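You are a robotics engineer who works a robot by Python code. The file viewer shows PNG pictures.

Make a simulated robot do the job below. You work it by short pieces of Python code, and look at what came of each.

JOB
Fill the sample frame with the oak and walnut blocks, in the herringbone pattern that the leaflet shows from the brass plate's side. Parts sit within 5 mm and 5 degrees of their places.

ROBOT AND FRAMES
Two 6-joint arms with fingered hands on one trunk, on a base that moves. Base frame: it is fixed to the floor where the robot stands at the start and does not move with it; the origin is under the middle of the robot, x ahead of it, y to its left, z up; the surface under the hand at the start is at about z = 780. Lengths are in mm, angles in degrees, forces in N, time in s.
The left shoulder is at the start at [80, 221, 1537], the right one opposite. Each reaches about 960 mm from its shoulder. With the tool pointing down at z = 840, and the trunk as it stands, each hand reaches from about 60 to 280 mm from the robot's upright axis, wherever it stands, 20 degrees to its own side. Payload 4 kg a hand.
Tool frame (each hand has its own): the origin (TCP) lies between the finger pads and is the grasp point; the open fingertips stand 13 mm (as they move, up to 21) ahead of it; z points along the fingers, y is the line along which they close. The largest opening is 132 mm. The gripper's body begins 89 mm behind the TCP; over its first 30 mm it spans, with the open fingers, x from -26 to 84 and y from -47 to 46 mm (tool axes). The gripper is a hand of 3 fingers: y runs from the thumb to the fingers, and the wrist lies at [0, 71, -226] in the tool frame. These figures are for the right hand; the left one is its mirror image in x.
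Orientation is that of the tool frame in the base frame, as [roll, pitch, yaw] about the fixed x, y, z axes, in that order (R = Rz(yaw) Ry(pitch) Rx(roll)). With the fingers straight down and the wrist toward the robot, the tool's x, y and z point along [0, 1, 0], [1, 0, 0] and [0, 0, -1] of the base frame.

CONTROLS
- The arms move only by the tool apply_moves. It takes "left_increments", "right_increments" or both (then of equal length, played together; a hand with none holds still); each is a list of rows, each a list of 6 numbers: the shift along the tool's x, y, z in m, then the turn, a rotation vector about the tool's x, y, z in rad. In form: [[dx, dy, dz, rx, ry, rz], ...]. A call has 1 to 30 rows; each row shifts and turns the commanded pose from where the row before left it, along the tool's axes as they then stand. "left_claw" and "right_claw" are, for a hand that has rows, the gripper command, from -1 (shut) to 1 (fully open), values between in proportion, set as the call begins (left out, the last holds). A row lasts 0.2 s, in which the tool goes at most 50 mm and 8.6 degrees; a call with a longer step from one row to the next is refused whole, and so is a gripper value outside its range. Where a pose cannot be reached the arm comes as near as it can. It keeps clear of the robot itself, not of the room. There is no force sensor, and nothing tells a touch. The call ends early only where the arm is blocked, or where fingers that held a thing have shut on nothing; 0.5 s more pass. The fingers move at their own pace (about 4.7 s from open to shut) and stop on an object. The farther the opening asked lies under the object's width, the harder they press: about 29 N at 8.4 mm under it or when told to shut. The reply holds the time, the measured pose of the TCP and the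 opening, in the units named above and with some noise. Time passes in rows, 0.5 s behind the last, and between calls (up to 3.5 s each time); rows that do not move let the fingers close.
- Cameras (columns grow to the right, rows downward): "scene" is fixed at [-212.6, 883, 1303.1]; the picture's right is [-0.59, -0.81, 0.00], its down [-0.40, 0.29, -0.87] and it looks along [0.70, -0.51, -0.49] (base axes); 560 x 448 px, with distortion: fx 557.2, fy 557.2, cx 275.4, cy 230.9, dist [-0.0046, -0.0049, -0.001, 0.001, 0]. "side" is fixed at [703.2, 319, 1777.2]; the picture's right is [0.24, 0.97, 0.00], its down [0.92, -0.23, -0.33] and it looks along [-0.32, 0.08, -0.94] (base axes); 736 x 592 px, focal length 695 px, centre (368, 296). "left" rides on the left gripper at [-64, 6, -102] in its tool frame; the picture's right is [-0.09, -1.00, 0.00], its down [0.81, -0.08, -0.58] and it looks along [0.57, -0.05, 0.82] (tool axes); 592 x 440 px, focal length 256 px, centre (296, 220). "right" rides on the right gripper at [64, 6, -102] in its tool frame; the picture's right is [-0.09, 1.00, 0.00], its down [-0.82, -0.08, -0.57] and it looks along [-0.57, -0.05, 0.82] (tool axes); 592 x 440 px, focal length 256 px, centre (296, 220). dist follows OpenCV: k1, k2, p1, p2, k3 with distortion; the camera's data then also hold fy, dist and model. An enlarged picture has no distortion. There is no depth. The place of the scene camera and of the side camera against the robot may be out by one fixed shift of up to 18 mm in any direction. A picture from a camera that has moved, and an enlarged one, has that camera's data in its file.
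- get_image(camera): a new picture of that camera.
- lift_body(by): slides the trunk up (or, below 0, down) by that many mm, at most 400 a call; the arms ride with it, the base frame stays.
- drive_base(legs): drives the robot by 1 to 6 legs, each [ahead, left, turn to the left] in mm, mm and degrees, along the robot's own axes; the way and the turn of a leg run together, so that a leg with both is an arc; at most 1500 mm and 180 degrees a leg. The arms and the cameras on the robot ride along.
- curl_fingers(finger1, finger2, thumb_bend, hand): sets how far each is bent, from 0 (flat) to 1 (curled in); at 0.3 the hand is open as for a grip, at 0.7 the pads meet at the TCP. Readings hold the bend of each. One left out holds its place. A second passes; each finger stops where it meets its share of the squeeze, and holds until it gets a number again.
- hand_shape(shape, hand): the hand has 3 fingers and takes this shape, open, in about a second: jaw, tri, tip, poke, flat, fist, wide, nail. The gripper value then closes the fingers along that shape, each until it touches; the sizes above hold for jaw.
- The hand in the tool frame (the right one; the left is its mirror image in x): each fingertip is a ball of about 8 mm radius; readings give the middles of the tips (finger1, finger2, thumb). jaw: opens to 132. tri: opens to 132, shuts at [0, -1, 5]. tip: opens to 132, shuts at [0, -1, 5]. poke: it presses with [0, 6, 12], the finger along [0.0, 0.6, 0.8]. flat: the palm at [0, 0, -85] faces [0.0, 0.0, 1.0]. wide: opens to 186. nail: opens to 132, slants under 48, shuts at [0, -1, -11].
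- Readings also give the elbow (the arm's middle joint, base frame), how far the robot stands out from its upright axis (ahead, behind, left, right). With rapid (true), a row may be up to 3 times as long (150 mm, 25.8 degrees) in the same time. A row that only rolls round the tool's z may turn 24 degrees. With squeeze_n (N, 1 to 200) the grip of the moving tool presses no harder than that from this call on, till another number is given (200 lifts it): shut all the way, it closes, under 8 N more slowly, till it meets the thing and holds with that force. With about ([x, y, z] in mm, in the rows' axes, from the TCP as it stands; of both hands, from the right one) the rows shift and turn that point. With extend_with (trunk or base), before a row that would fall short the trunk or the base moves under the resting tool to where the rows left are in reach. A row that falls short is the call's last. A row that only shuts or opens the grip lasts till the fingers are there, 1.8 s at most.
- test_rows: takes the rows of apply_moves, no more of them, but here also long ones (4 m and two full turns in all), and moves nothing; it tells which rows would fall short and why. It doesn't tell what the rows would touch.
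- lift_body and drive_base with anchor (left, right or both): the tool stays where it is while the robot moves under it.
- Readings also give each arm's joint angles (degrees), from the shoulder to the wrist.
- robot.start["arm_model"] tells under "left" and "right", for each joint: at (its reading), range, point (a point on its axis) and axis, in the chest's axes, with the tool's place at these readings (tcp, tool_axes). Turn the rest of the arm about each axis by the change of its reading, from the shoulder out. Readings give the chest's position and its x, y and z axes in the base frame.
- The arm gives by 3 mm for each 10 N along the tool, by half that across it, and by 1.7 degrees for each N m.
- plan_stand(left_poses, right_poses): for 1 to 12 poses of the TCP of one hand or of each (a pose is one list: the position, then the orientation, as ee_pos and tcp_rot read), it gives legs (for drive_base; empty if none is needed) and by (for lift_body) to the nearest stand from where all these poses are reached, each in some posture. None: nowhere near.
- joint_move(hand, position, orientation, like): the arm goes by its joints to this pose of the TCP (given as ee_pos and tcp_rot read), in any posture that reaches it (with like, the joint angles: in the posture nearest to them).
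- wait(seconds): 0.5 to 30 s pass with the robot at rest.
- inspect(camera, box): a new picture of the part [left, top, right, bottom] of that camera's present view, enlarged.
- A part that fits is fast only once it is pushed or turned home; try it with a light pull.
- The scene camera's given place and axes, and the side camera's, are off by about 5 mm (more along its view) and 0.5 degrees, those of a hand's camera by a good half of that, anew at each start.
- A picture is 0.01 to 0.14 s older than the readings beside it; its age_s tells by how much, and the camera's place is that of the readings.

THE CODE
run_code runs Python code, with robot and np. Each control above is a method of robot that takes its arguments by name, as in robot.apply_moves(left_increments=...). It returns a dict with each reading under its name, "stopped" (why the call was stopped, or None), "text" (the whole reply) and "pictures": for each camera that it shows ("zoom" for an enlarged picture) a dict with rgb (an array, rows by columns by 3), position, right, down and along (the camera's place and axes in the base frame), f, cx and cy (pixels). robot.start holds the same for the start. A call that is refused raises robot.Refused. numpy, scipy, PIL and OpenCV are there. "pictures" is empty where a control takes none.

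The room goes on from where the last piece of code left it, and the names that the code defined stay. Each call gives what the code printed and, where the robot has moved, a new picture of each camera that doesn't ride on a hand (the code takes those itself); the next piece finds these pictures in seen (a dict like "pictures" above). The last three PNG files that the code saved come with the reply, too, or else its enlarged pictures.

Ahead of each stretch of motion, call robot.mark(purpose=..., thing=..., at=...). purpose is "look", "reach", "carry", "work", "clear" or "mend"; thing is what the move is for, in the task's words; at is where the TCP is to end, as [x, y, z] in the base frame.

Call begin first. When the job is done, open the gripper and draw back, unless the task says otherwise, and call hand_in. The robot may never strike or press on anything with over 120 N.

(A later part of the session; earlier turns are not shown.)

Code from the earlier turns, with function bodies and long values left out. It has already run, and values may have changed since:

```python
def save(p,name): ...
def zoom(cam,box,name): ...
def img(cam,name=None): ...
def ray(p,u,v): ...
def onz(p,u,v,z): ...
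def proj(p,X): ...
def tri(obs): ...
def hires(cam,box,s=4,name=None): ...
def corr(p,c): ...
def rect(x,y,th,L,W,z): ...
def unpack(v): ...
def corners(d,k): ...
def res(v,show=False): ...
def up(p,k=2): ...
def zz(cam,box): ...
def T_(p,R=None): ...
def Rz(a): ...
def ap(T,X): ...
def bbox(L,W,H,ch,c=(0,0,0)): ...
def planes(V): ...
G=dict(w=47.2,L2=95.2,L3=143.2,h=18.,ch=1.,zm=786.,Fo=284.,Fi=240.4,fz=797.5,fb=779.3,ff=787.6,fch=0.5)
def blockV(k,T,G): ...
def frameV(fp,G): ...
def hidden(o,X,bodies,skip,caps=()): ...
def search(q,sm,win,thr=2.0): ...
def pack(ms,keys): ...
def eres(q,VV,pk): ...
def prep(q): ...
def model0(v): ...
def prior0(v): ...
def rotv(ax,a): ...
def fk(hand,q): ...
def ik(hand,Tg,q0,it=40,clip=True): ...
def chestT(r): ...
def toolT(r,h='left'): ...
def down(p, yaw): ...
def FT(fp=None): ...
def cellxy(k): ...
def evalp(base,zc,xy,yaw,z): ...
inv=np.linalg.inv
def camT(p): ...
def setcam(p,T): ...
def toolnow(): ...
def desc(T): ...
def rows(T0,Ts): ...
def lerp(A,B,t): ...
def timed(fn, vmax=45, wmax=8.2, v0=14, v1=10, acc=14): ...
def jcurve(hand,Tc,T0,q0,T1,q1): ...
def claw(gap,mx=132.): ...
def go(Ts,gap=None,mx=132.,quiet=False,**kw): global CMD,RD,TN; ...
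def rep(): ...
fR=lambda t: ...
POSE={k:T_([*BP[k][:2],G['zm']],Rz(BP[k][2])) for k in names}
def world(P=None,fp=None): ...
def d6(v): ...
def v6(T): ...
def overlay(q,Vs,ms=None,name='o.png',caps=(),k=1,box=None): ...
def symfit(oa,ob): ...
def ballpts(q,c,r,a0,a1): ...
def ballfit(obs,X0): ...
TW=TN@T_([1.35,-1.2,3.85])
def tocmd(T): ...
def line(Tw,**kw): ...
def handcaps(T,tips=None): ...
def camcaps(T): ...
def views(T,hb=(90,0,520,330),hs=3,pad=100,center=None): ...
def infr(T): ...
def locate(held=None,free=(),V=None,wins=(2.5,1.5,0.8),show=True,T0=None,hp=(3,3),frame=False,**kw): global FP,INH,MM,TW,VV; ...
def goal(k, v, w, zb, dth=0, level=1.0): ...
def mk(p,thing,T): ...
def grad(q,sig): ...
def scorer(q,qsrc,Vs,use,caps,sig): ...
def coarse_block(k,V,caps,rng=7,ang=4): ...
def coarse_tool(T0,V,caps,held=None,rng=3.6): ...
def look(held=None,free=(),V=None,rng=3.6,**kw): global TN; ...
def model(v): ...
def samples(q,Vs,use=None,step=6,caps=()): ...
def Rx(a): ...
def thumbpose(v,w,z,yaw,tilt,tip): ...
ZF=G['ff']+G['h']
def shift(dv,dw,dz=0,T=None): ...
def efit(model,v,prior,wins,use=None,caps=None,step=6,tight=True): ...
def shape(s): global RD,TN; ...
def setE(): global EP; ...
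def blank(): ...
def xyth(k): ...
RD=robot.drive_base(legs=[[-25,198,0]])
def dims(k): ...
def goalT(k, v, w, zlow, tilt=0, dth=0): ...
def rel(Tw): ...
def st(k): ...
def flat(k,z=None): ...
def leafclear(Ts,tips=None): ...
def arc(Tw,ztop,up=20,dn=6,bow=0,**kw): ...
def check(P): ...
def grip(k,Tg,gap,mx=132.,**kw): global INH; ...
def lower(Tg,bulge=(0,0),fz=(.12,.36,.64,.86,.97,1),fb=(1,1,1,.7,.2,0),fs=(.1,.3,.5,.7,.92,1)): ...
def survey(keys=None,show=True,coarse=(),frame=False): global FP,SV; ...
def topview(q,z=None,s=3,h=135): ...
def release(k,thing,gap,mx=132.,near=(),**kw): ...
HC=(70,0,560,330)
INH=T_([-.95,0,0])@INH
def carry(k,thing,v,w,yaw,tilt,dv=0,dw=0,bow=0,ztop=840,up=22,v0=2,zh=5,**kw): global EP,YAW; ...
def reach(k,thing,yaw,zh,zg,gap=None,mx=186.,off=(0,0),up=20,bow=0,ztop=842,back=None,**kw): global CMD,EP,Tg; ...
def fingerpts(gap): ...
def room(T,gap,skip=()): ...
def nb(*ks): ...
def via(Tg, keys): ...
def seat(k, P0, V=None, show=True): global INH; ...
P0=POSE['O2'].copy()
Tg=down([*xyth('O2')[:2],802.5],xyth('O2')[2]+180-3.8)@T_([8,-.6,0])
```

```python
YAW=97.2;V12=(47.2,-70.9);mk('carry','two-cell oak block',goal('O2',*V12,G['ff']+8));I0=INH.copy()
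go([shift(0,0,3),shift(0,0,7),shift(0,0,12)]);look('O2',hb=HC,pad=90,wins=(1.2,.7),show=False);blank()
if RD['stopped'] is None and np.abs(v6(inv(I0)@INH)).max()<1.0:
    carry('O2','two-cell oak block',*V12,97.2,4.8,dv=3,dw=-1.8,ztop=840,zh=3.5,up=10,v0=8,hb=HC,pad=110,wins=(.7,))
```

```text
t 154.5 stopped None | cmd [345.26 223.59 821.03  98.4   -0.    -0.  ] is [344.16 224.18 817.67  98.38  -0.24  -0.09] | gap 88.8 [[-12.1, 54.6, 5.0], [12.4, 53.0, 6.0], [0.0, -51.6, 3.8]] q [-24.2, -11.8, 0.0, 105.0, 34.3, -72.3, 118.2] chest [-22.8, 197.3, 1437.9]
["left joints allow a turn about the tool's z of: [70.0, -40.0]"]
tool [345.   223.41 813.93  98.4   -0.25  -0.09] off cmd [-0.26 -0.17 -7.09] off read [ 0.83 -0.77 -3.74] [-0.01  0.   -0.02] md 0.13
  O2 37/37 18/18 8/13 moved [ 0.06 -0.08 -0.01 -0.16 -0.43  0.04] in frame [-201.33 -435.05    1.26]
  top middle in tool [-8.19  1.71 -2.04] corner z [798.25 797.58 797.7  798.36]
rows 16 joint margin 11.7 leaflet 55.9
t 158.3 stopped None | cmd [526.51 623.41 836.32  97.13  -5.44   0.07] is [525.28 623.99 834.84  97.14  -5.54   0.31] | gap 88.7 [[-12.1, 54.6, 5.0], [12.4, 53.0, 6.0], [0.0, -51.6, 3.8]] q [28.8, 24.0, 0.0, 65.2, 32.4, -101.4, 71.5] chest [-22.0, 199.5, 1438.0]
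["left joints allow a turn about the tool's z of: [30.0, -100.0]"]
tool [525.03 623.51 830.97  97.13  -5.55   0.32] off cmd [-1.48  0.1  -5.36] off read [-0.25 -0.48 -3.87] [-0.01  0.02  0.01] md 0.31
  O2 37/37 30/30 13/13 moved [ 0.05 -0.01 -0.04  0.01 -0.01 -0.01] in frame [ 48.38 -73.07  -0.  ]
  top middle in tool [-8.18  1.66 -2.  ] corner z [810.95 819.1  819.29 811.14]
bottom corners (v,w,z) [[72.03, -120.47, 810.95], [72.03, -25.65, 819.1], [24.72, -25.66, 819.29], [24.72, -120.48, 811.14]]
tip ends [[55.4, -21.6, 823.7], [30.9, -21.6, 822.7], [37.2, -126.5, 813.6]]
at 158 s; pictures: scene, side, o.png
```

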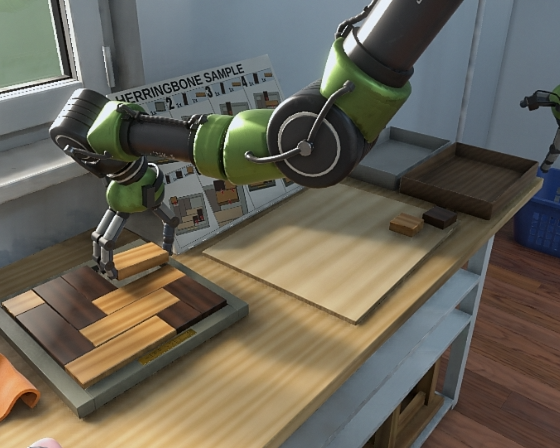

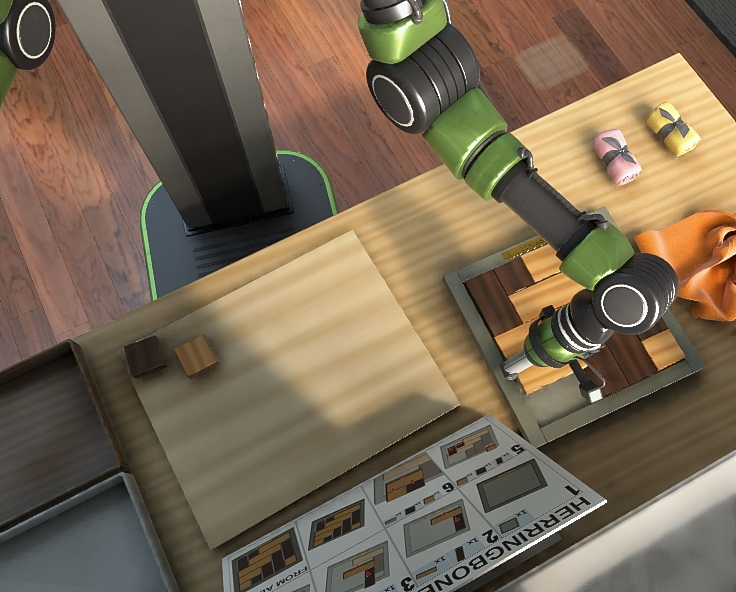

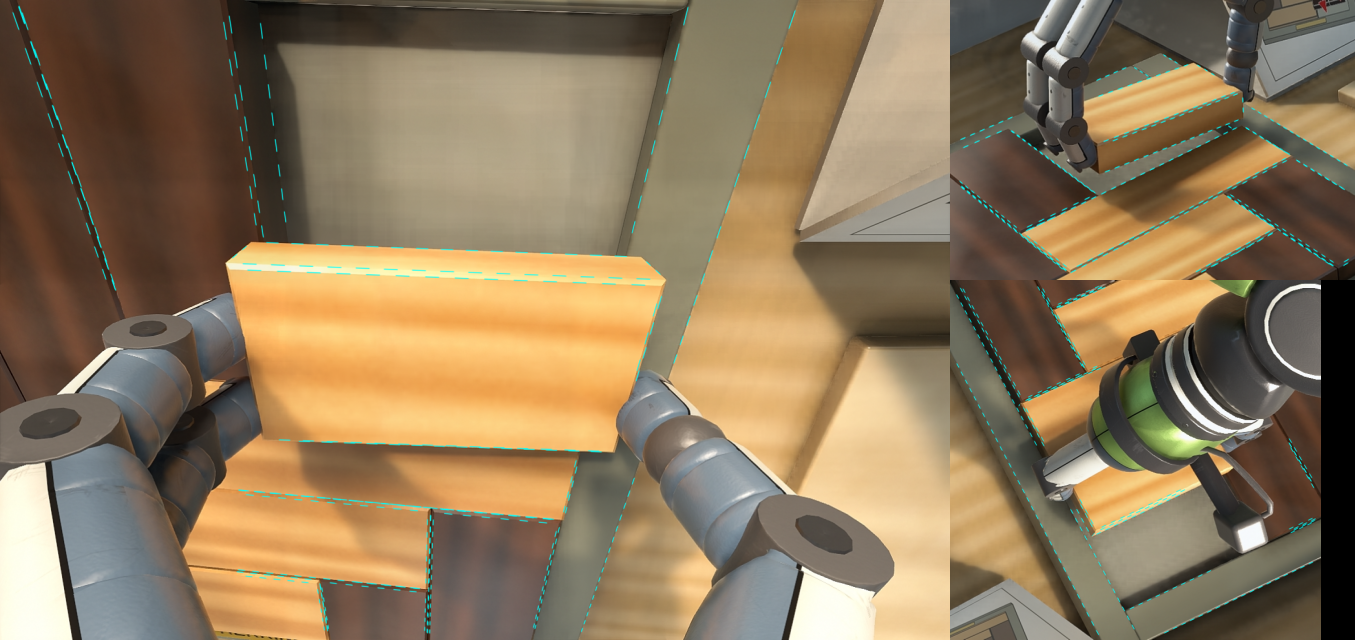

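```python
go([shift(.5,1.0,-2),shift(.7,1.4,-6),shift(.6,1.5,-10.5),shift(.2,1.8,-13.2),shift(-.7,2.5,-14.2),shift(-1.5,2.9,-14.3),shift(-2.0,3.0,-14.3)])
look('O2',hb=HC,pad=130,wins=(.7,),show=False);locate('O2',['O3c','W2b'],V=VV,T0=TW,wins=(1.2,.7),show=False);st('O2');nb('O3c','W2b');blank()
```

```text
t 160.0 stopped None | cmd [524.   626.   822.02  97.13  -5.44   0.07] is [524.27 628.22 818.88  97.04  -5.54   0.25] | gap 88.7 [[-11.9, 53.8, 5.0], [12.4, 53.0, 6.0], [0.0, -51.6, 3.8]] q [29.2, 24.4, 0.0, 62.0, 32.1, -99.4, 69.7] chest [-21.9, 199.3, 1438.0]
["left joints allow a turn about the tool's z of: [50.0, -100.0]"]
tool [523.02 626.05 816.26  97.03  -5.55   0.27] off cmd [-0.97  0.05 -5.76] off read [-1.24 -2.16 -2.62] [-0.01  0.01  0.02] md 0.5
  O2 37/37 0/13 4/13 moved [ 0.02  0.02 -0.    0.11 -0.23  0.05] in frame [ 46.9  -70.24  -0.05]
  top middle in tool [-8.16  1.71 -2.  ] corner z [796.51 804.27 804.32 796.56]
tool [523.89 626.4  816.85  97.07  -5.55   0.3 ] off cmd [-0.11  0.4  -5.18] off read [-0.38 -1.82 -2.03] [-0.    0.04 -0.04] md 0.33
  O2 38/38 13/13 14/14 moved [-0.01  0.07  0.13  0.02  0.26 -0.07] in frame [ 47.88 -70.06  -0.08]
  O3c 25/25 25/26 2/10 moved [0.06 0.03 0.02] in frame [  0.32 -47.27   0.23]
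  W2b 6/8 7/7 4/4 moved [-0.19  0.73  0.12] in frame [71.54  0.93 -0.41]
  top middle in tool [-8.23  1.64 -2.13] corner z [796.99 805.19 805.26 797.06]
bottom corners (v,w,z) [[71.46, -117.5, 796.99], [71.6, -22.68, 805.19], [24.29, -22.62, 805.26], [24.15, -117.43, 797.06]]
tip ends [[54.6, -19.3, 809.5], [30.3, -18.6, 808.6], [36.5, -123.5, 799.5]]
O3c [[-23.62, 24.14], [-23.05, -118.87], [24.26, -118.69], [23.7, 24.33]]
W2b [[119.3, 24.24], [24.13, 24.93], [23.79, -22.38], [118.96, -23.07]]
at 160 s; pictures: scene, side, o.png
```

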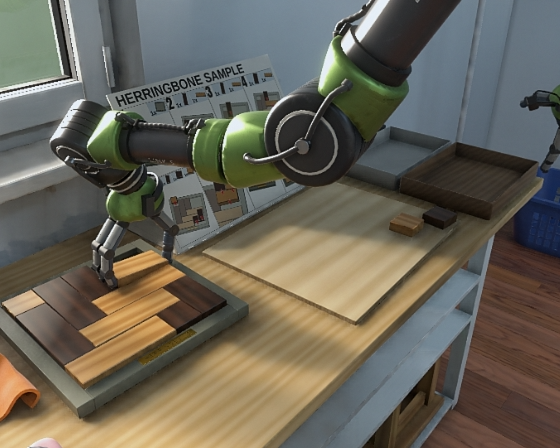

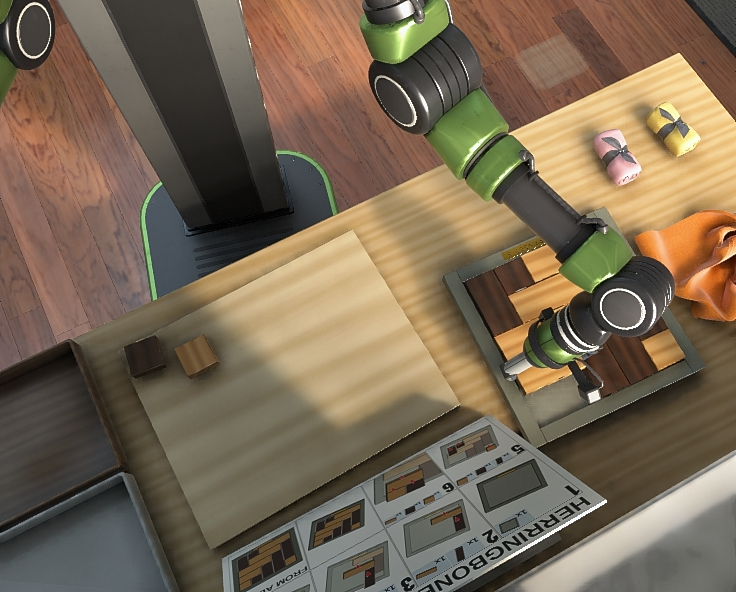

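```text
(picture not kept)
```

```python
mk('work','two-cell oak block',shift(-1.2,-.8,0,TW))
go([shift(-1.0,-.5,0),shift(-1.6,-.8,0)])
T0=shift(-1.0,-.4,0,TW);TN=toolnow();locate('O2',['O3c'],V=views(T0,hb=HC,pad=130),T0=T0,wins=(1.5,1.,.7),show=False);st('O2');nb('O3c');blank()
```

```text
t 161.1 stopped None | cmd [522.57 624.92 822.02  97.13  -5.44   0.07] is [522.55 626.29 820.99  97.09  -5.56   0.26] | gap 88.4 [[-11.7, 54.6, 4.9], [12.4, 53.0, 6.0], [0.0, -51.6, 3.8]] q [29.1, 23.9, 0.0, 62.9, 32.1, -99.6, 69.9] chest [-21.7, 199.6, 1438.0]
["left joints allow a turn about the tool's z of: [50.0, -100.0]"]
tool [522.05 625.19 816.83  97.06  -5.55   0.31] off cmd [-0.52  0.26 -5.2 ] off read [-0.5  -1.1  -4.16] [-0.    0.01  0.01] md 0.34
  O2 37/37 13/13 13/13 moved [-0.07  0.09  0.04  0.19  0.02 -0.03] in frame [ 45.94 -70.84  -0.12]
  O3c 25/25 27/28 1/1 moved [-0.52  1.61 -0.31] in frame [ -1.29 -47.8   -0.08]
  top middle in tool [-8.26  1.71 -2.17] corner z [797.07 805.31 805.24 796.99]
bottom corners (v,w,z) [[69.5, -118.3, 797.07], [69.7, -23.49, 805.31], [22.38, -23.38, 805.24], [22.19, -118.2, 796.99]]
tip ends [[52.5, -19.4, 809.7], [28.3, -19.4, 808.5], [34.5, -124.3, 799.5]]
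O3c [[-24.85, 23.75], [-25.05, -119.27], [22.27, -119.34], [22.47, 23.68]]
at 161 s; pictures: scene, side, o.png
```

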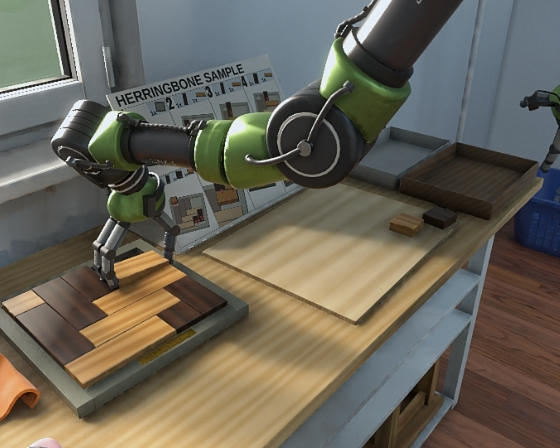

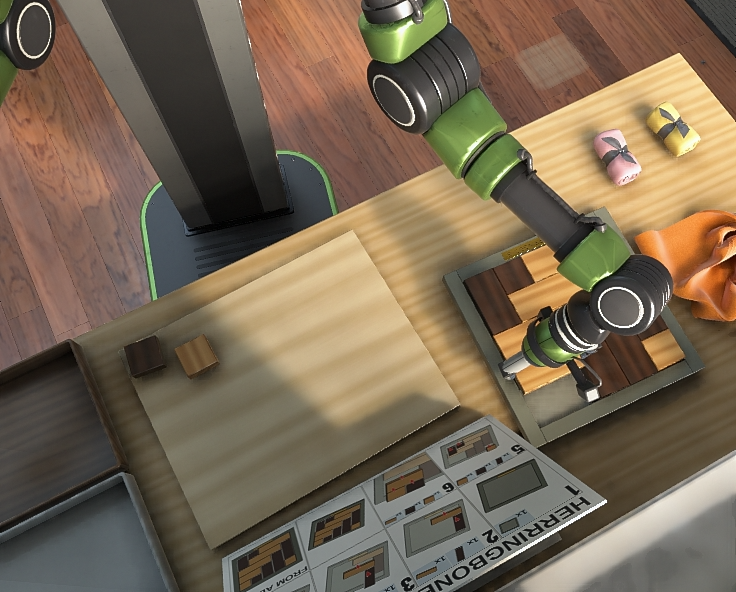

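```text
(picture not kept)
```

```python
for k,dv in(('O3b',-1.3),('W2a',-1.5),('W1b',-1.4)): POSE[k]=T_(FT()[:3,:3]@[dv,0,0])@POSE[k]
release('O2','two-cell oak block',101,186,hb=HC,pad=110);st('O2')
Tc=chestT(RD)
for tl,z in ((0,835),(11,835),(11,817)): print(tl,ik('left',inv(Tc)@tocmd(down([*cellxy('P10'),z],190.45)@T_([0,0,0],Rx(-tl))),[20,15,0,70,5,-55,165],clip=False),leafclear([tocmd(down([*cellxy('P10'),z],190.45)@T_([0,0,0],Rx(-tl)))],np.array([[-12,35,5],[12,35,5],[0,-36,4.]])))
```

```text
t 162.4 stopped None | cmd [522.57 624.92 822.02  97.13  -5.44   0.07] is [521.51 624.78 821.72  97.07  -5.49   0.29] | gap 102.3 [[-11.7, 59.0, 5.4], [12.2, 57.9, 5.0], [-0.3, -60.0, 3.9]] q [29.1, 23.8, 0.0, 63.1, 32.2, -99.7, 70.0] chest [-22.3, 199.3, 1438.0]
["left joints allow a turn about the tool's z of: [50.0, -100.0]"]
coarse O2 [0.5 1.  1. ]
tool [520.91 624.1  817.4   97.09  -5.48   0.29] off cmd [-1.66 -0.83 -4.62] off read [-0.6  -0.68 -4.32] [ 0.01  0.   -0.01] md 0.41
  O2 46/48 14/17 11/11 moved [-0.13 -0.08  0.02] in frame [ 46.86 -71.21   0.9 ]
bottom corners (v,w,z) [[71.26, -118.42, 790.05], [69.77, -23.27, 790.05], [22.47, -24.01, 790.05], [23.95, -119.16, 790.05]]
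tip ends [[51.4, -15.8, 810.1], [27.5, -15.5, 810.5], [33.0, -133.5, 799.2]]
0 (array([ 21.65,  18.15,   0.  ,  73.36,   9.08, -52.44, 165.82]), np.float64(9.956266407360887e-05), np.float64(6.1764192321225835)) 52.0
11 (array([ 20.74,  25.91,   0.  ,  63.18,   5.72, -60.64, 168.18]), np.float64(0.0003397005145628729), np.float64(3.819869468015156)) 42.4
11 (array([ 20.74,  26.47,   0.  ,  59.26,   5.92, -57.29, 167.78]), np.float64(0.0004099693397680245), np.float64(4.217101590607001)) 40.2
at 162 s; pictures: scene, side, o.png
```

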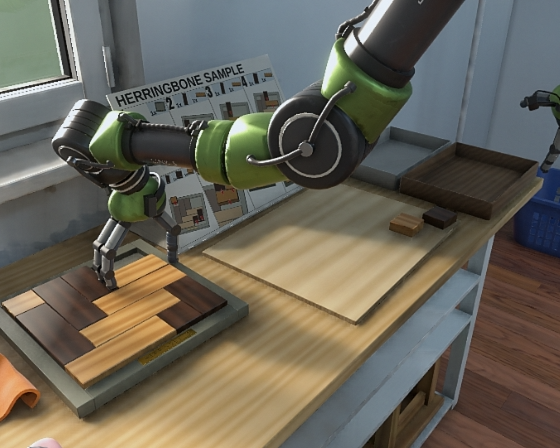

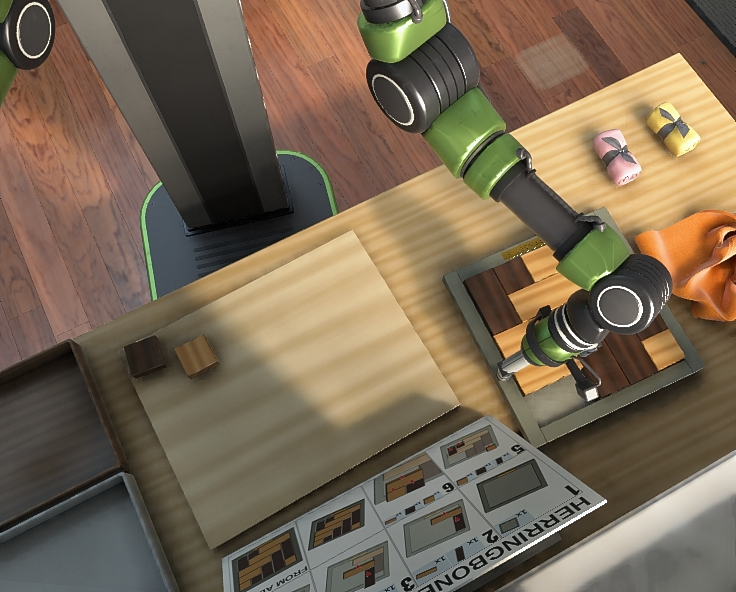

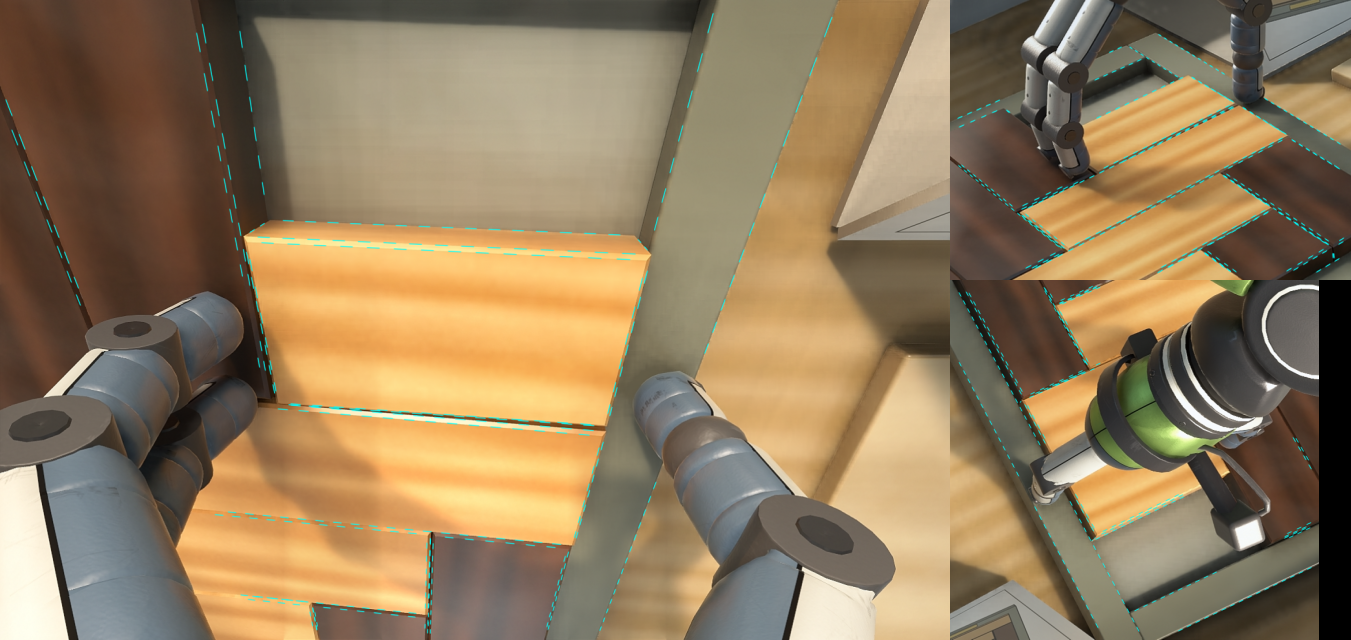

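```python
if reach('O1a','small oak block',xyth('O1a')[2]+90,824,803.6,gap=55,off=(-2,.5),ztop=844,back=(0,0,8),up=12,bow=10,hb=HC,pad=80,show=False): survey();print(room(Tg,RD['left_finger_gap']))
```

```text
rows 17 joint margin 11.6 leaflet 51.8
t 166.9 stopped None | cmd [394.78 143.91 829.   105.89  -0.     0.  ] is [393.93 144.59 825.69 105.66  -0.05  -0.09] | gap 54.4 [[-12.1, 35.9, 5.1], [11.7, 34.9, 4.8], [0.1, -35.4, 4.1]] q [-32.8, -0.6, 0.0, 95.4, 27.9, -65.4, 133.5] chest [-22.5, 198.6, 1438.2]
["left joints allow a turn about the tool's z of: [80.0, -30.0]"]
coarse O1a [0. 0. 0.]
tool [393.9  144.77 822.87 105.67  -0.05  -0.09] off cmd [-0.88  0.86 -6.13] off read [-0.03  0.19 -2.82] [ 0.    0.   -0.01] md 0.08
  O1a 30/32 15/21 6/6 moved [ 0.05  0.02 -0.05] in frame [-177.27 -524.46    5.37]
top middle in tool [ 1.74 -1.78 18.19]
frame shift [ 0.13 -0.02 -0.03] md 0.47
  O3a [-96.42  48.     0.11] v -120.21 -72.63 w -23.55 119.55
  W3a [-1.15 96.18  0.08] v -72.69 70.39 w 72.43 119.93
  W3b [48.02 48.36 -0.17] v -23.56 119.6 w 24.49 72.23
  O3b [-48.7    0.76   0.04] v -72.41 -24.99 w -70.77 72.28
  O3c [ -1.32 -47.83  -0.06] v -25.04 22.41 w -119.36 23.7
  W2b [71.63  0.95 -0.22] v 23.96 119.31 w -22.89 24.78
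  W1b [-95.97 -47.18  -0.04] v -119.64 -72.3 w -70.85 -23.5
  W2a [-72.66 -94.68   0.13] v -120.3 -25.03 w -118.44 -70.92
  O1b [94.42 95.58 -0.15] v 70.7 118.13 w 71.86 119.3
  O2 [ 46.9  -71.25   0.92] v 22.48 71.32 w -119.21 -23.3
{('O1a', 'f'): 4.5, ('O1a', 't'): 3.7, ('W1a', 't'): 5.9}
at 167 s; pictures: scene, side, top.png
```

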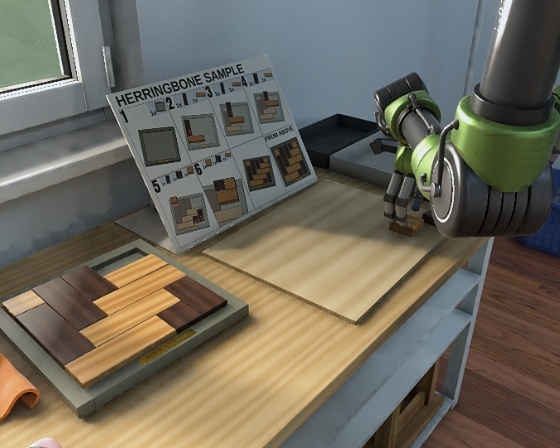

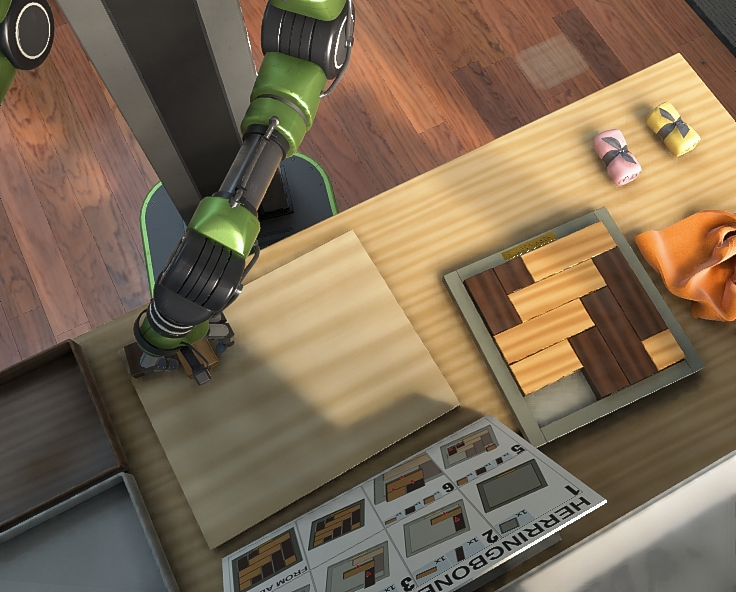

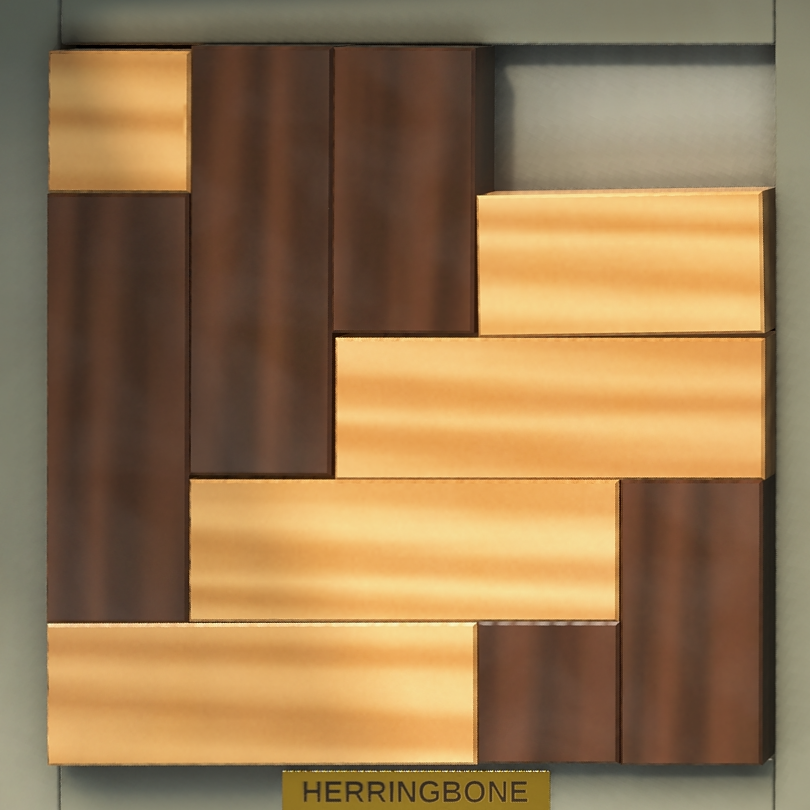

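```python
P0=POSE['O1a'].copy();Tg=down([*xyth('O1a')[:2],803.5],xyth('O1a')[2]+90.1)@T_([-1.5,-.3,0])
grip('O1a',Tg,30,186,hb=HC,pad=80);seat('O1a',P0,show=False)
V10=(94.6,-95.95)
if ap(INH,[0,0,18])[2]<-0.9: carry('O1a','small oak block',*V10,190.45,9,dv=2.2,dw=1.5,ztop=842,zh=3.5,bow=30,hb=HC,pad=110,wins=(.7,))
```

```text
t 168.0 stopped None | cmd [395.13 141.87 809.63 105.94   0.    -0.  ] is [393.38 143.26 806.38 105.69  -0.08  -0.01] | gap 54.4 [[-12.1, 35.9, 5.1], [11.7, 34.9, 4.8], [0.1, -35.4, 4.1]] q [-33.1, -0.3, 0.0, 91.8, 28.5, -62.3, 132.0] chest [-22.5, 198.6, 1438.2]
["left joints allow a turn about the tool's z of: [90.0, -30.0]"]
t 169.1 stopped None | cmd [395.13 141.87 809.63 105.94   0.    -0.  ] is [393.49 143.35 806.18 105.69  -0.07  -0.01] | gap 43.0 [[-11.6, 30.2, 5.1], [12.1, 30.1, 5.0], [-0.2, -27.3, 2.6]] q [-33.1, -0.3, 0.0, 91.7, 28.5, -62.3, 132.0] chest [-22.4, 198.6, 1438.2]
["left joints allow a turn about the tool's z of: [90.0, -30.0]"]
tool [393.92 142.73 803.04 105.69  -0.07  -0.01] off cmd [-1.21  0.86 -6.59] off read [ 0.43 -0.61 -3.14] [-0. -0. -0.] md 0.03
  O1a 22/22 11/11 0/0 moved [-0.02  0.61  1.41 -1.55  0.62  0.67] in frame [-177.67 -523.77    5.79]
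  top middle in tool [ 1.32  1.4  -2.6 ] corner z [786.76 787.27 788.49 787.98]
tip middles below top [6.72 6.62 4.29]
tool [393.93 142.75 803.05 105.7   -0.08  -0.01] off cmd [-1.2   0.87 -6.57] off read [ 0.44 -0.6  -3.12] [-0. -0. -0.] md 0.02
  O1a 21/21 11/11 0/0 moved [ 0.03 -0.   -0.07  0.   -0.13  0.06] in frame [-177.67 -523.77    5.79]
  top middle in tool [ 1.33  1.39 -2.57] corner z [786.75 787.27 788.48 787.96]
rows 19 joint margin 4.7 leaflet 5.5
at 169 s; pictures: scene, side, o.png
```

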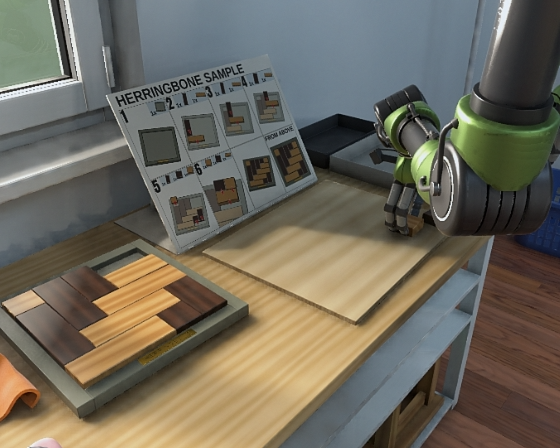

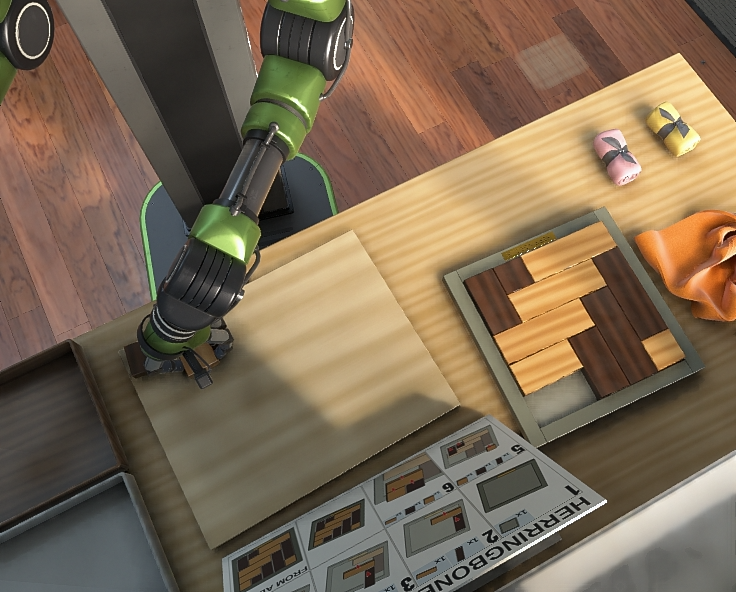

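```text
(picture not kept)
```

```python
EP=np.array([0.2,0.6,-5]);YAW=190.45
for b in (60,80,100,120):
    P=arc(goalT('O1a',V10[0]+2.2,V10[1]+1.5,ZF+3.5,9),846,up=22,dn=0,bow=b,v0=2,v1=6,acc=6)
    if check(P) and leafclear(P)>22: break
carry('O1a','small oak block',*V10,190.45,9,dv=2.2,dw=1.5,ztop=846,zh=3.5,bow=b,hb=HC,pad=110,wins=(.7,))
```

```text
rows 19 joint margin 4.7 leaflet 14.1
rows 20 joint margin 4.7 leaflet 19.5
rows 20 joint margin 4.7 leaflet 22.7
rows 20 joint margin 4.7 leaflet 22.7
t 174.4 stopped None | cmd [587.63 616.71 835.3  189.9  -10.55  -0.54] is [585.91 617.49 833.18 189.89 -10.39  -0.74] | gap 43.0 [[-11.6, 30.2, 5.1], [12.1, 30.1, 5.0], [-0.2, -27.3, 2.6]] q [20.9, 25.4, 0.0, 63.3, 5.6, -59.5, 167.1] chest [-21.5, 199.9, 1438.2]
["left joints allow a turn about the tool's z of: [80.0, 0.0]"]
tool [585.87 616.12 830.19 189.87 -10.39  -0.74] off cmd [-1.76 -0.59 -5.11] off read [-0.04 -1.37 -2.99] [-0.    0.    0.02] md 0.28
  O1a 21/21 10/10 11/11 moved [-0.02 -0.19 -0.18  0.08 -0.2  -0.04] in frame [ 95.14 -95.23  -0.13]
  top middle in tool [ 1.41  1.17 -2.4 ] corner z [818.77 818.45 811.11 811.43]
bottom corners (v,w,z) [[71.83, -71.54, 818.77], [71.72, -118.85, 818.45], [118.46, -118.91, 811.11], [118.57, -71.6, 811.43]]
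tip ends [[68.2, -81.9, 823.3], [68.0, -105.6, 823.0], [125.1, -94.0, 814.1]]
at 174 s; pictures: scene, side, o.png
```

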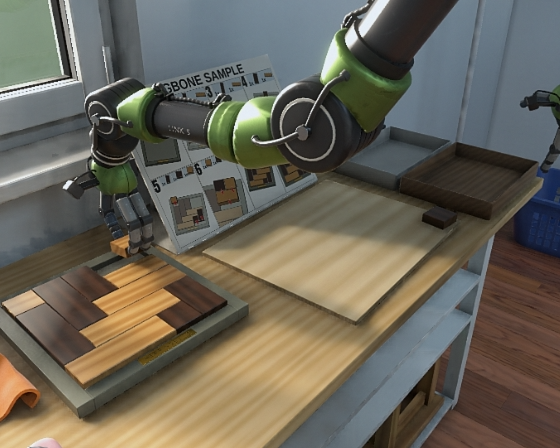

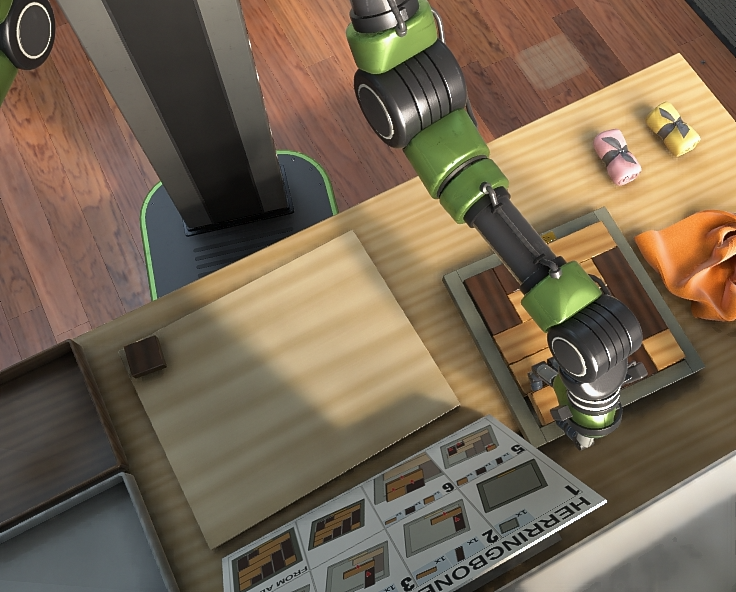

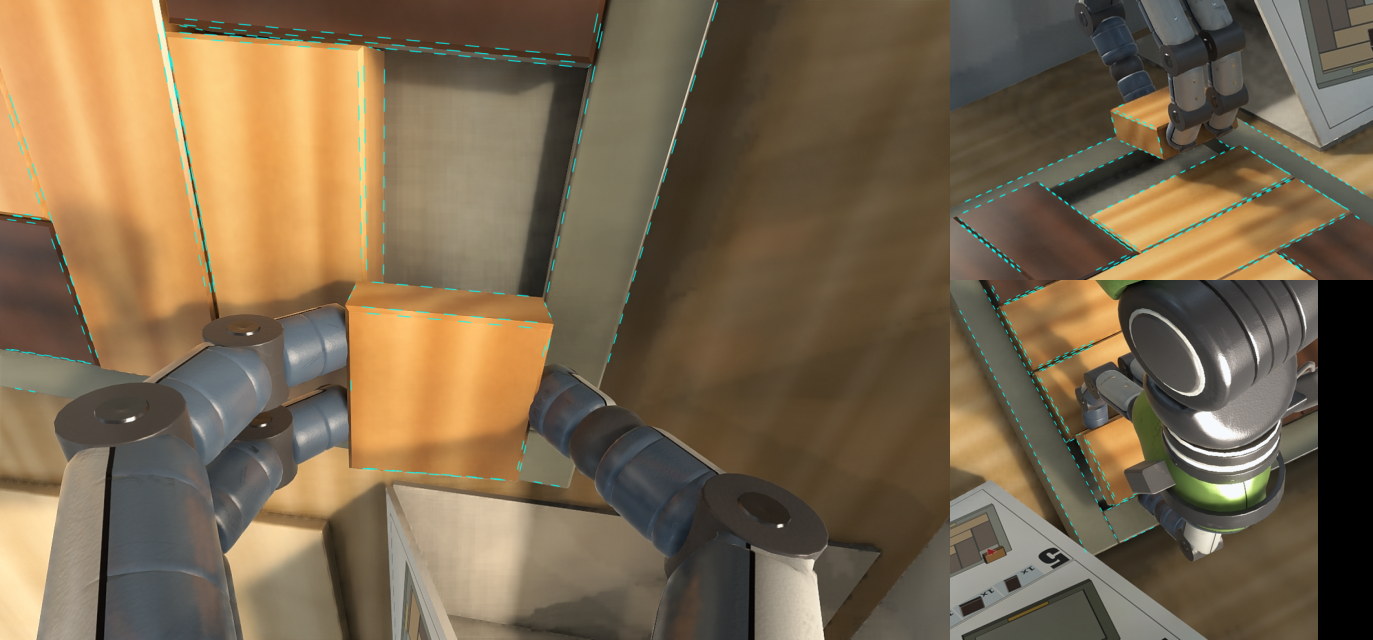

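```python
go([shift(0,.1,-2),shift(0,.2,-6),shift(-.2,.2,-10.5),shift(-.8,.1,-13),shift(-1.5,-.3,-14.2),shift(-2.0,-.6,-14.4)])
T0=shift(-1.2,-.6,-14,TW);TN=toolnow();locate('O1a',['O2'],V=views(T0,hb=HC,pad=120),T0=T0,wins=(1.5,1.,.7),hp=(.3,.5),show=False);st('O1a');nb('O2');blank()
c=ap(inv(FT()),world()['O1a'][:4])
if c[:,2].min()<797.8 and -120.1<c[:,1].min()<-119 and c[:,0].max()<118.3: release('O1a','small oak block',53,186,hb=HC,pad=110);st('O1a')
```

```text
t 175.8 stopped None | cmd [585.77 615.76 820.9  189.9  -10.55  -0.54] is [585.77 617.53 819.65 189.85 -10.21  -0.73] | gap 43.0 [[-11.6, 30.2, 5.1], [12.1, 30.1, 5.0], [-0.2, -27.3, 2.6]] q [20.9, 25.5, 0.0, 60.9, 5.8, -56.9, 166.8] chest [-21.9, 199.7, 1438.3]
["left joints allow a turn about the tool's z of: [70.0, 0.0]"]
tool [585.28 616.17 816.82 189.9  -10.37  -0.75] off cmd [-0.49  0.41 -4.08] off read [-0.49 -1.36 -2.83] [ 0.02 -0.01 -0.03] md 0.33
  O1a 23/23 10/10 11/11 moved [ 0.11  0.04  0.31  0.03 -0.1   0.03] in frame [ 94.58 -94.97  -0.09]
  O2 26/27 12/13 7/7 moved [ 0.03 -0.05 -0.09] in frame [ 46.85 -71.28   0.83]
  top middle in tool [ 1.34  1.21 -2.71] corner z [805.77 805.35 798.   798.42]
bottom corners (v,w,z) [[71.25, -71.31, 805.77], [71.18, -118.62, 805.35], [117.92, -118.63, 798.0], [117.99, -71.31, 798.42]]
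tip ends [[67.6, -81.8, 809.9], [67.4, -105.5, 809.7], [124.5, -93.8, 800.8]]
O2 [[71.19, -118.52], [69.81, -23.36], [22.51, -24.04], [23.88, -119.2]]
at 176 s; pictures: scene, side, o.png
```

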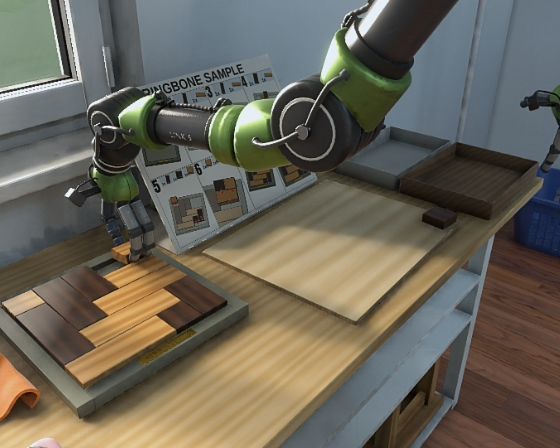

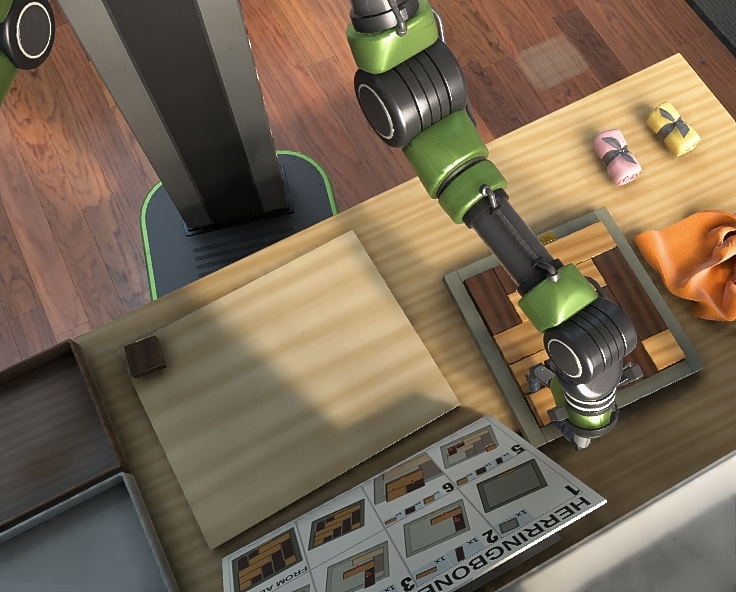

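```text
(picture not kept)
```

```python
go([shift(-.5,-.6,-.9),shift(-.7,-1.1,-1.2)])
T0=shift(-.7,-1,-1,TW);TN=toolnow();locate('O1a',['O2'],V=views(T0,hb=HC,pad=120),T0=T0,wins=(1.5,1.,.7),hp=(.3,.5),show=False);st('O1a');nb('O2');blank()
c=ap(inv(FT()),world()['O1a'][:4])
if c[:,2].min()<797.8 and -120.1<c[:,1].min()<-118.8 and c[:,0].max()<118.3: release('O1a','small oak block',53,186,hb=HC,pad=110);st('O1a')
```

```text
t 176.4 stopped None | cmd [585.28 614.55 819.7  189.9  -10.55  -0.54] is [584.77 615.68 819.79 189.96  -9.98  -0.84] | gap 42.9 [[-11.6, 30.2, 5.1], [12.1, 30.1, 5.0], [-0.2, -27.3, 2.6]] q [20.9, 25.4, 0.0, 61.0, 5.8, -56.8, 166.9] chest [-23.0, 199.3, 1438.0]
["left joints allow a turn about the tool's z of: [70.0, 0.0]"]
tool [585.67 616.04 816.82 189.92 -10.36  -0.78] off cmd [ 0.38  1.49 -2.88] off read [ 0.9   0.36 -2.97] [ 0.01 -0.02 -0.02] md 0.36
  O1a 23/23 9/11 8/11 moved [-0.03  0.05 -0.06  0.04  0.08 -0.08] in frame [ 94.88 -95.19  -0.14]
  O2 14/27 12/13 7/7 moved [ 0.01 -0.05 -0.1 ] in frame [ 46.8  -71.29   0.73]
  top middle in tool [ 1.34  1.25 -2.65] corner z [805.69 805.34 797.97 798.32]
bottom corners (v,w,z) [[71.57, -71.51, 805.69], [71.45, -118.82, 805.34], [118.19, -118.88, 797.97], [118.31, -71.56, 798.32]]
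tip ends [[68.0, -82.0, 809.9], [67.8, -105.7, 809.6], [124.8, -94.0, 800.8]]
O2 [[71.06, -118.57], [69.84, -23.41], [22.53, -24.01], [23.75, -119.17]]
at 176 s; pictures: scene, side, o.png
```

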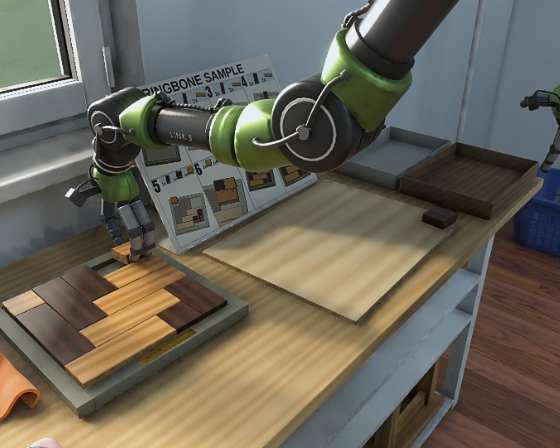

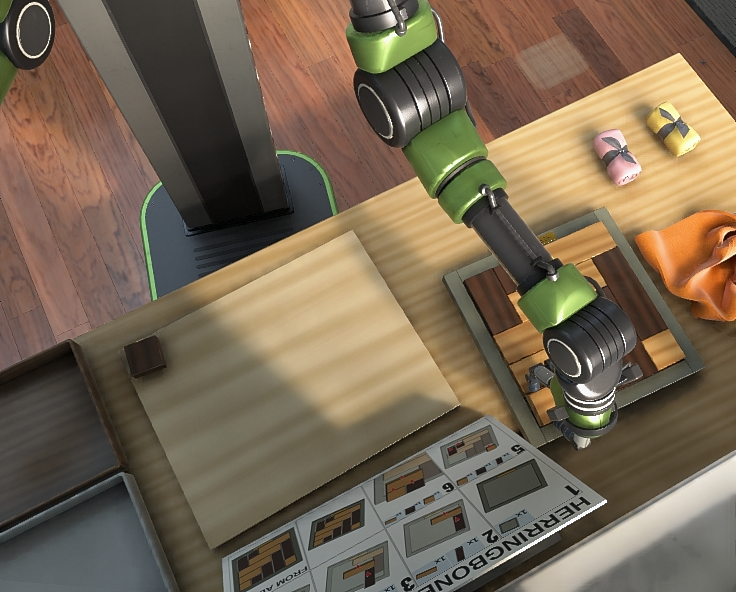

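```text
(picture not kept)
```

```python
go([shift(.5,.4,1.6),shift(.7,.5,2.7)])
T0=shift(-1,-.8,.3,TW);TN=toolnow();locate('O1a',['O2'],V=views(T0,hb=HC,pad=120),T0=T0,wins=(1.5,1.,.7),hp=(.3,.5));st('O1a');nb('O2')
```

```text
t 177.1 stopped None | cmd [585.88 615.17 822.4  189.9  -10.55  -0.54] is [585.47 616.   821.   189.8  -10.39  -0.63] | gap 42.9 [[-11.6, 30.2, 5.1], [12.1, 30.1, 5.0], [-0.2, -27.3, 2.6]] q [20.8, 25.4, 0.0, 61.2, 5.7, -57.3, 167.0] chest [-21.4, 198.8, 1437.8]
["left joints allow a turn about the tool's z of: [70.0, 0.0]"]
tool [584.64 614.77 817.27 189.91 -10.37  -0.79] off cmd [-1.24 -0.39 -5.13] off read [-0.83 -1.23 -3.73] [-0.01 -0.01  0.01] md 0.31
  O1a 21/20 10/10 11/11 moved [-0.   -0.13 -0.09  0.21 -0.06  0.04] in frame [ 93.75 -96.25  -0.12]
  O2 26/27 13/13 7/7 moved [ 0.09 -0.4  -0.28] in frame [ 46.4  -71.39   0.46]
  top middle in tool [ 1.36  1.05 -2.56] corner z [806.15 805.73 798.18 798.6 ]
bottom corners (v,w,z) [[70.45, -72.57, 806.15], [70.35, -119.89, 805.73], [117.05, -119.92, 798.18], [117.15, -72.61, 798.6]]
tip ends [[66.7, -83.1, 810.3], [66.6, -106.8, 810.1], [123.6, -95.0, 801.2]]
O2 [[70.43, -118.78], [69.67, -23.61], [22.36, -23.99], [23.12, -119.16]]
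at 177 s; pictures: scene, side, o.png
```

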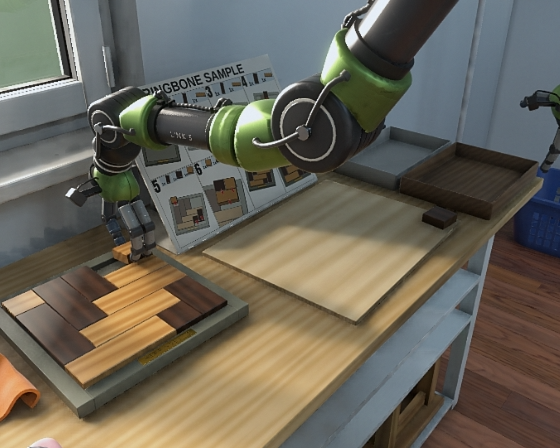

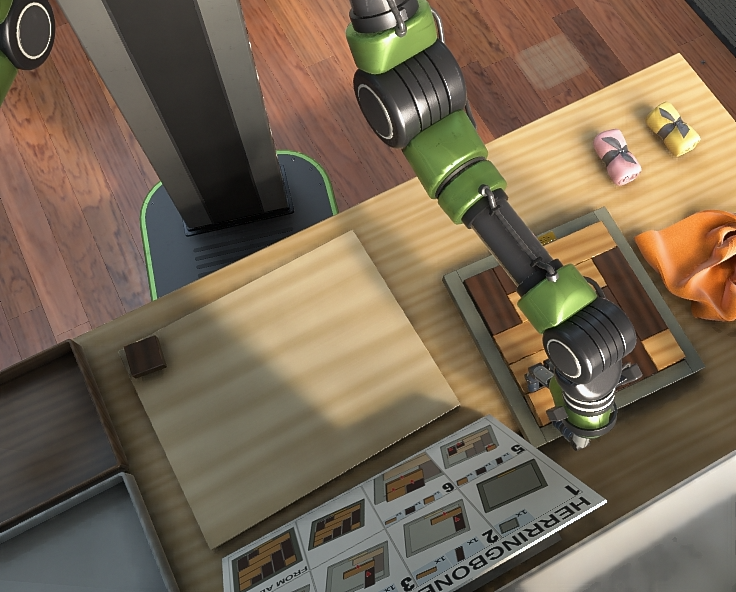

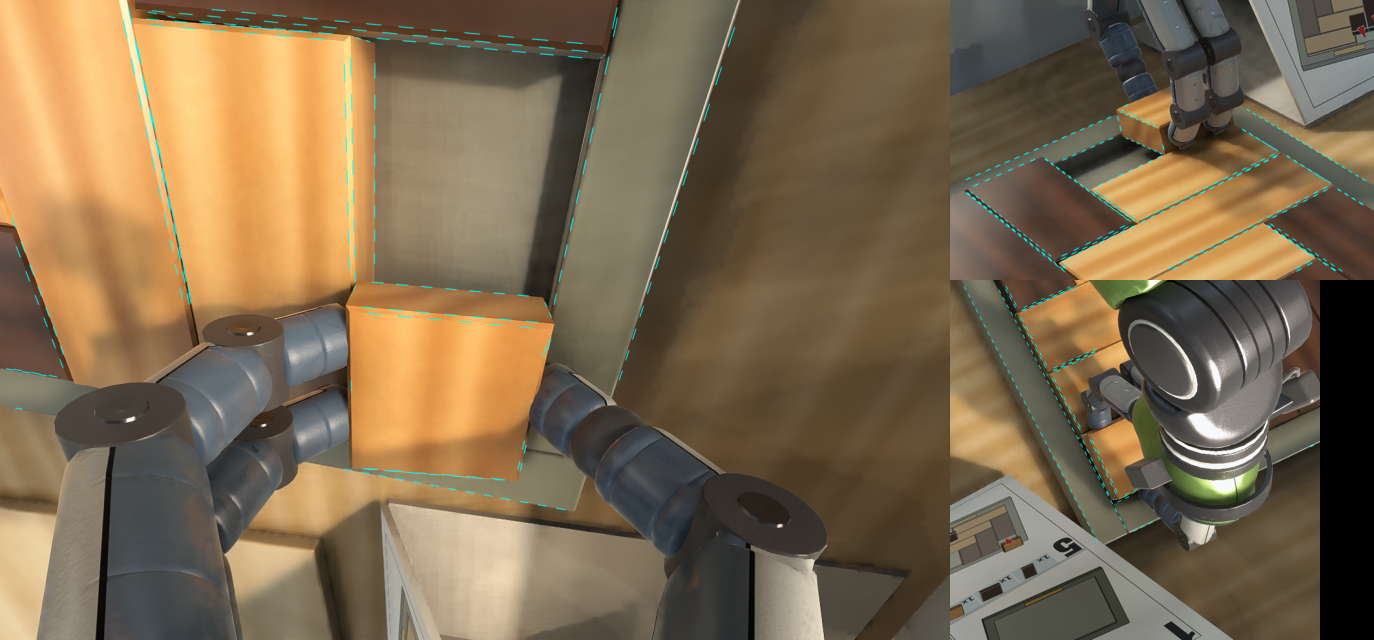

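```python
release('O1a','small oak block',53,186,hb=HC,pad=110);st('O1a')
```

```text
t 178.2 stopped None | cmd [585.88 615.17 822.4  189.9  -10.55  -0.54] is [585.37 616.37 821.52 189.77 -10.43  -0.62] | gap 52.0 [[-12.0, 34.2, 5.3], [11.7, 34.2, 4.7], [-0.2, -33.5, 3.1]] q [20.8, 25.5, 0.0, 61.1, 5.8, -57.3, 166.9] chest [-21.9, 198.7, 1437.8]
["left joints allow a turn about the tool's z of: [70.0, 0.0]"]
coarse O1a [0. 0. 1.]
tool [584.48 615.2  817.76 189.8  -10.45  -0.64] off cmd [-1.4   0.03 -4.64] off read [-0.88 -1.17 -3.76] [-0.02 -0.02 -0.03] md 0.4
  O1a 24/24 7/8 4/5 moved [ 0.14  0.21 -0.74] in frame [ 93.54 -96.11   0.14]
bottom corners (v,w,z) [[69.83, -72.51, 790.05], [69.94, -119.83, 790.05], [117.25, -119.71, 790.05], [117.14, -72.4, 790.05]]
tip ends [[62.7, -82.1, 811.4], [62.5, -105.8, 811.7], [129.5, -94.7, 800.0]]
at 178 s; pictures: scene, side, o.png
```

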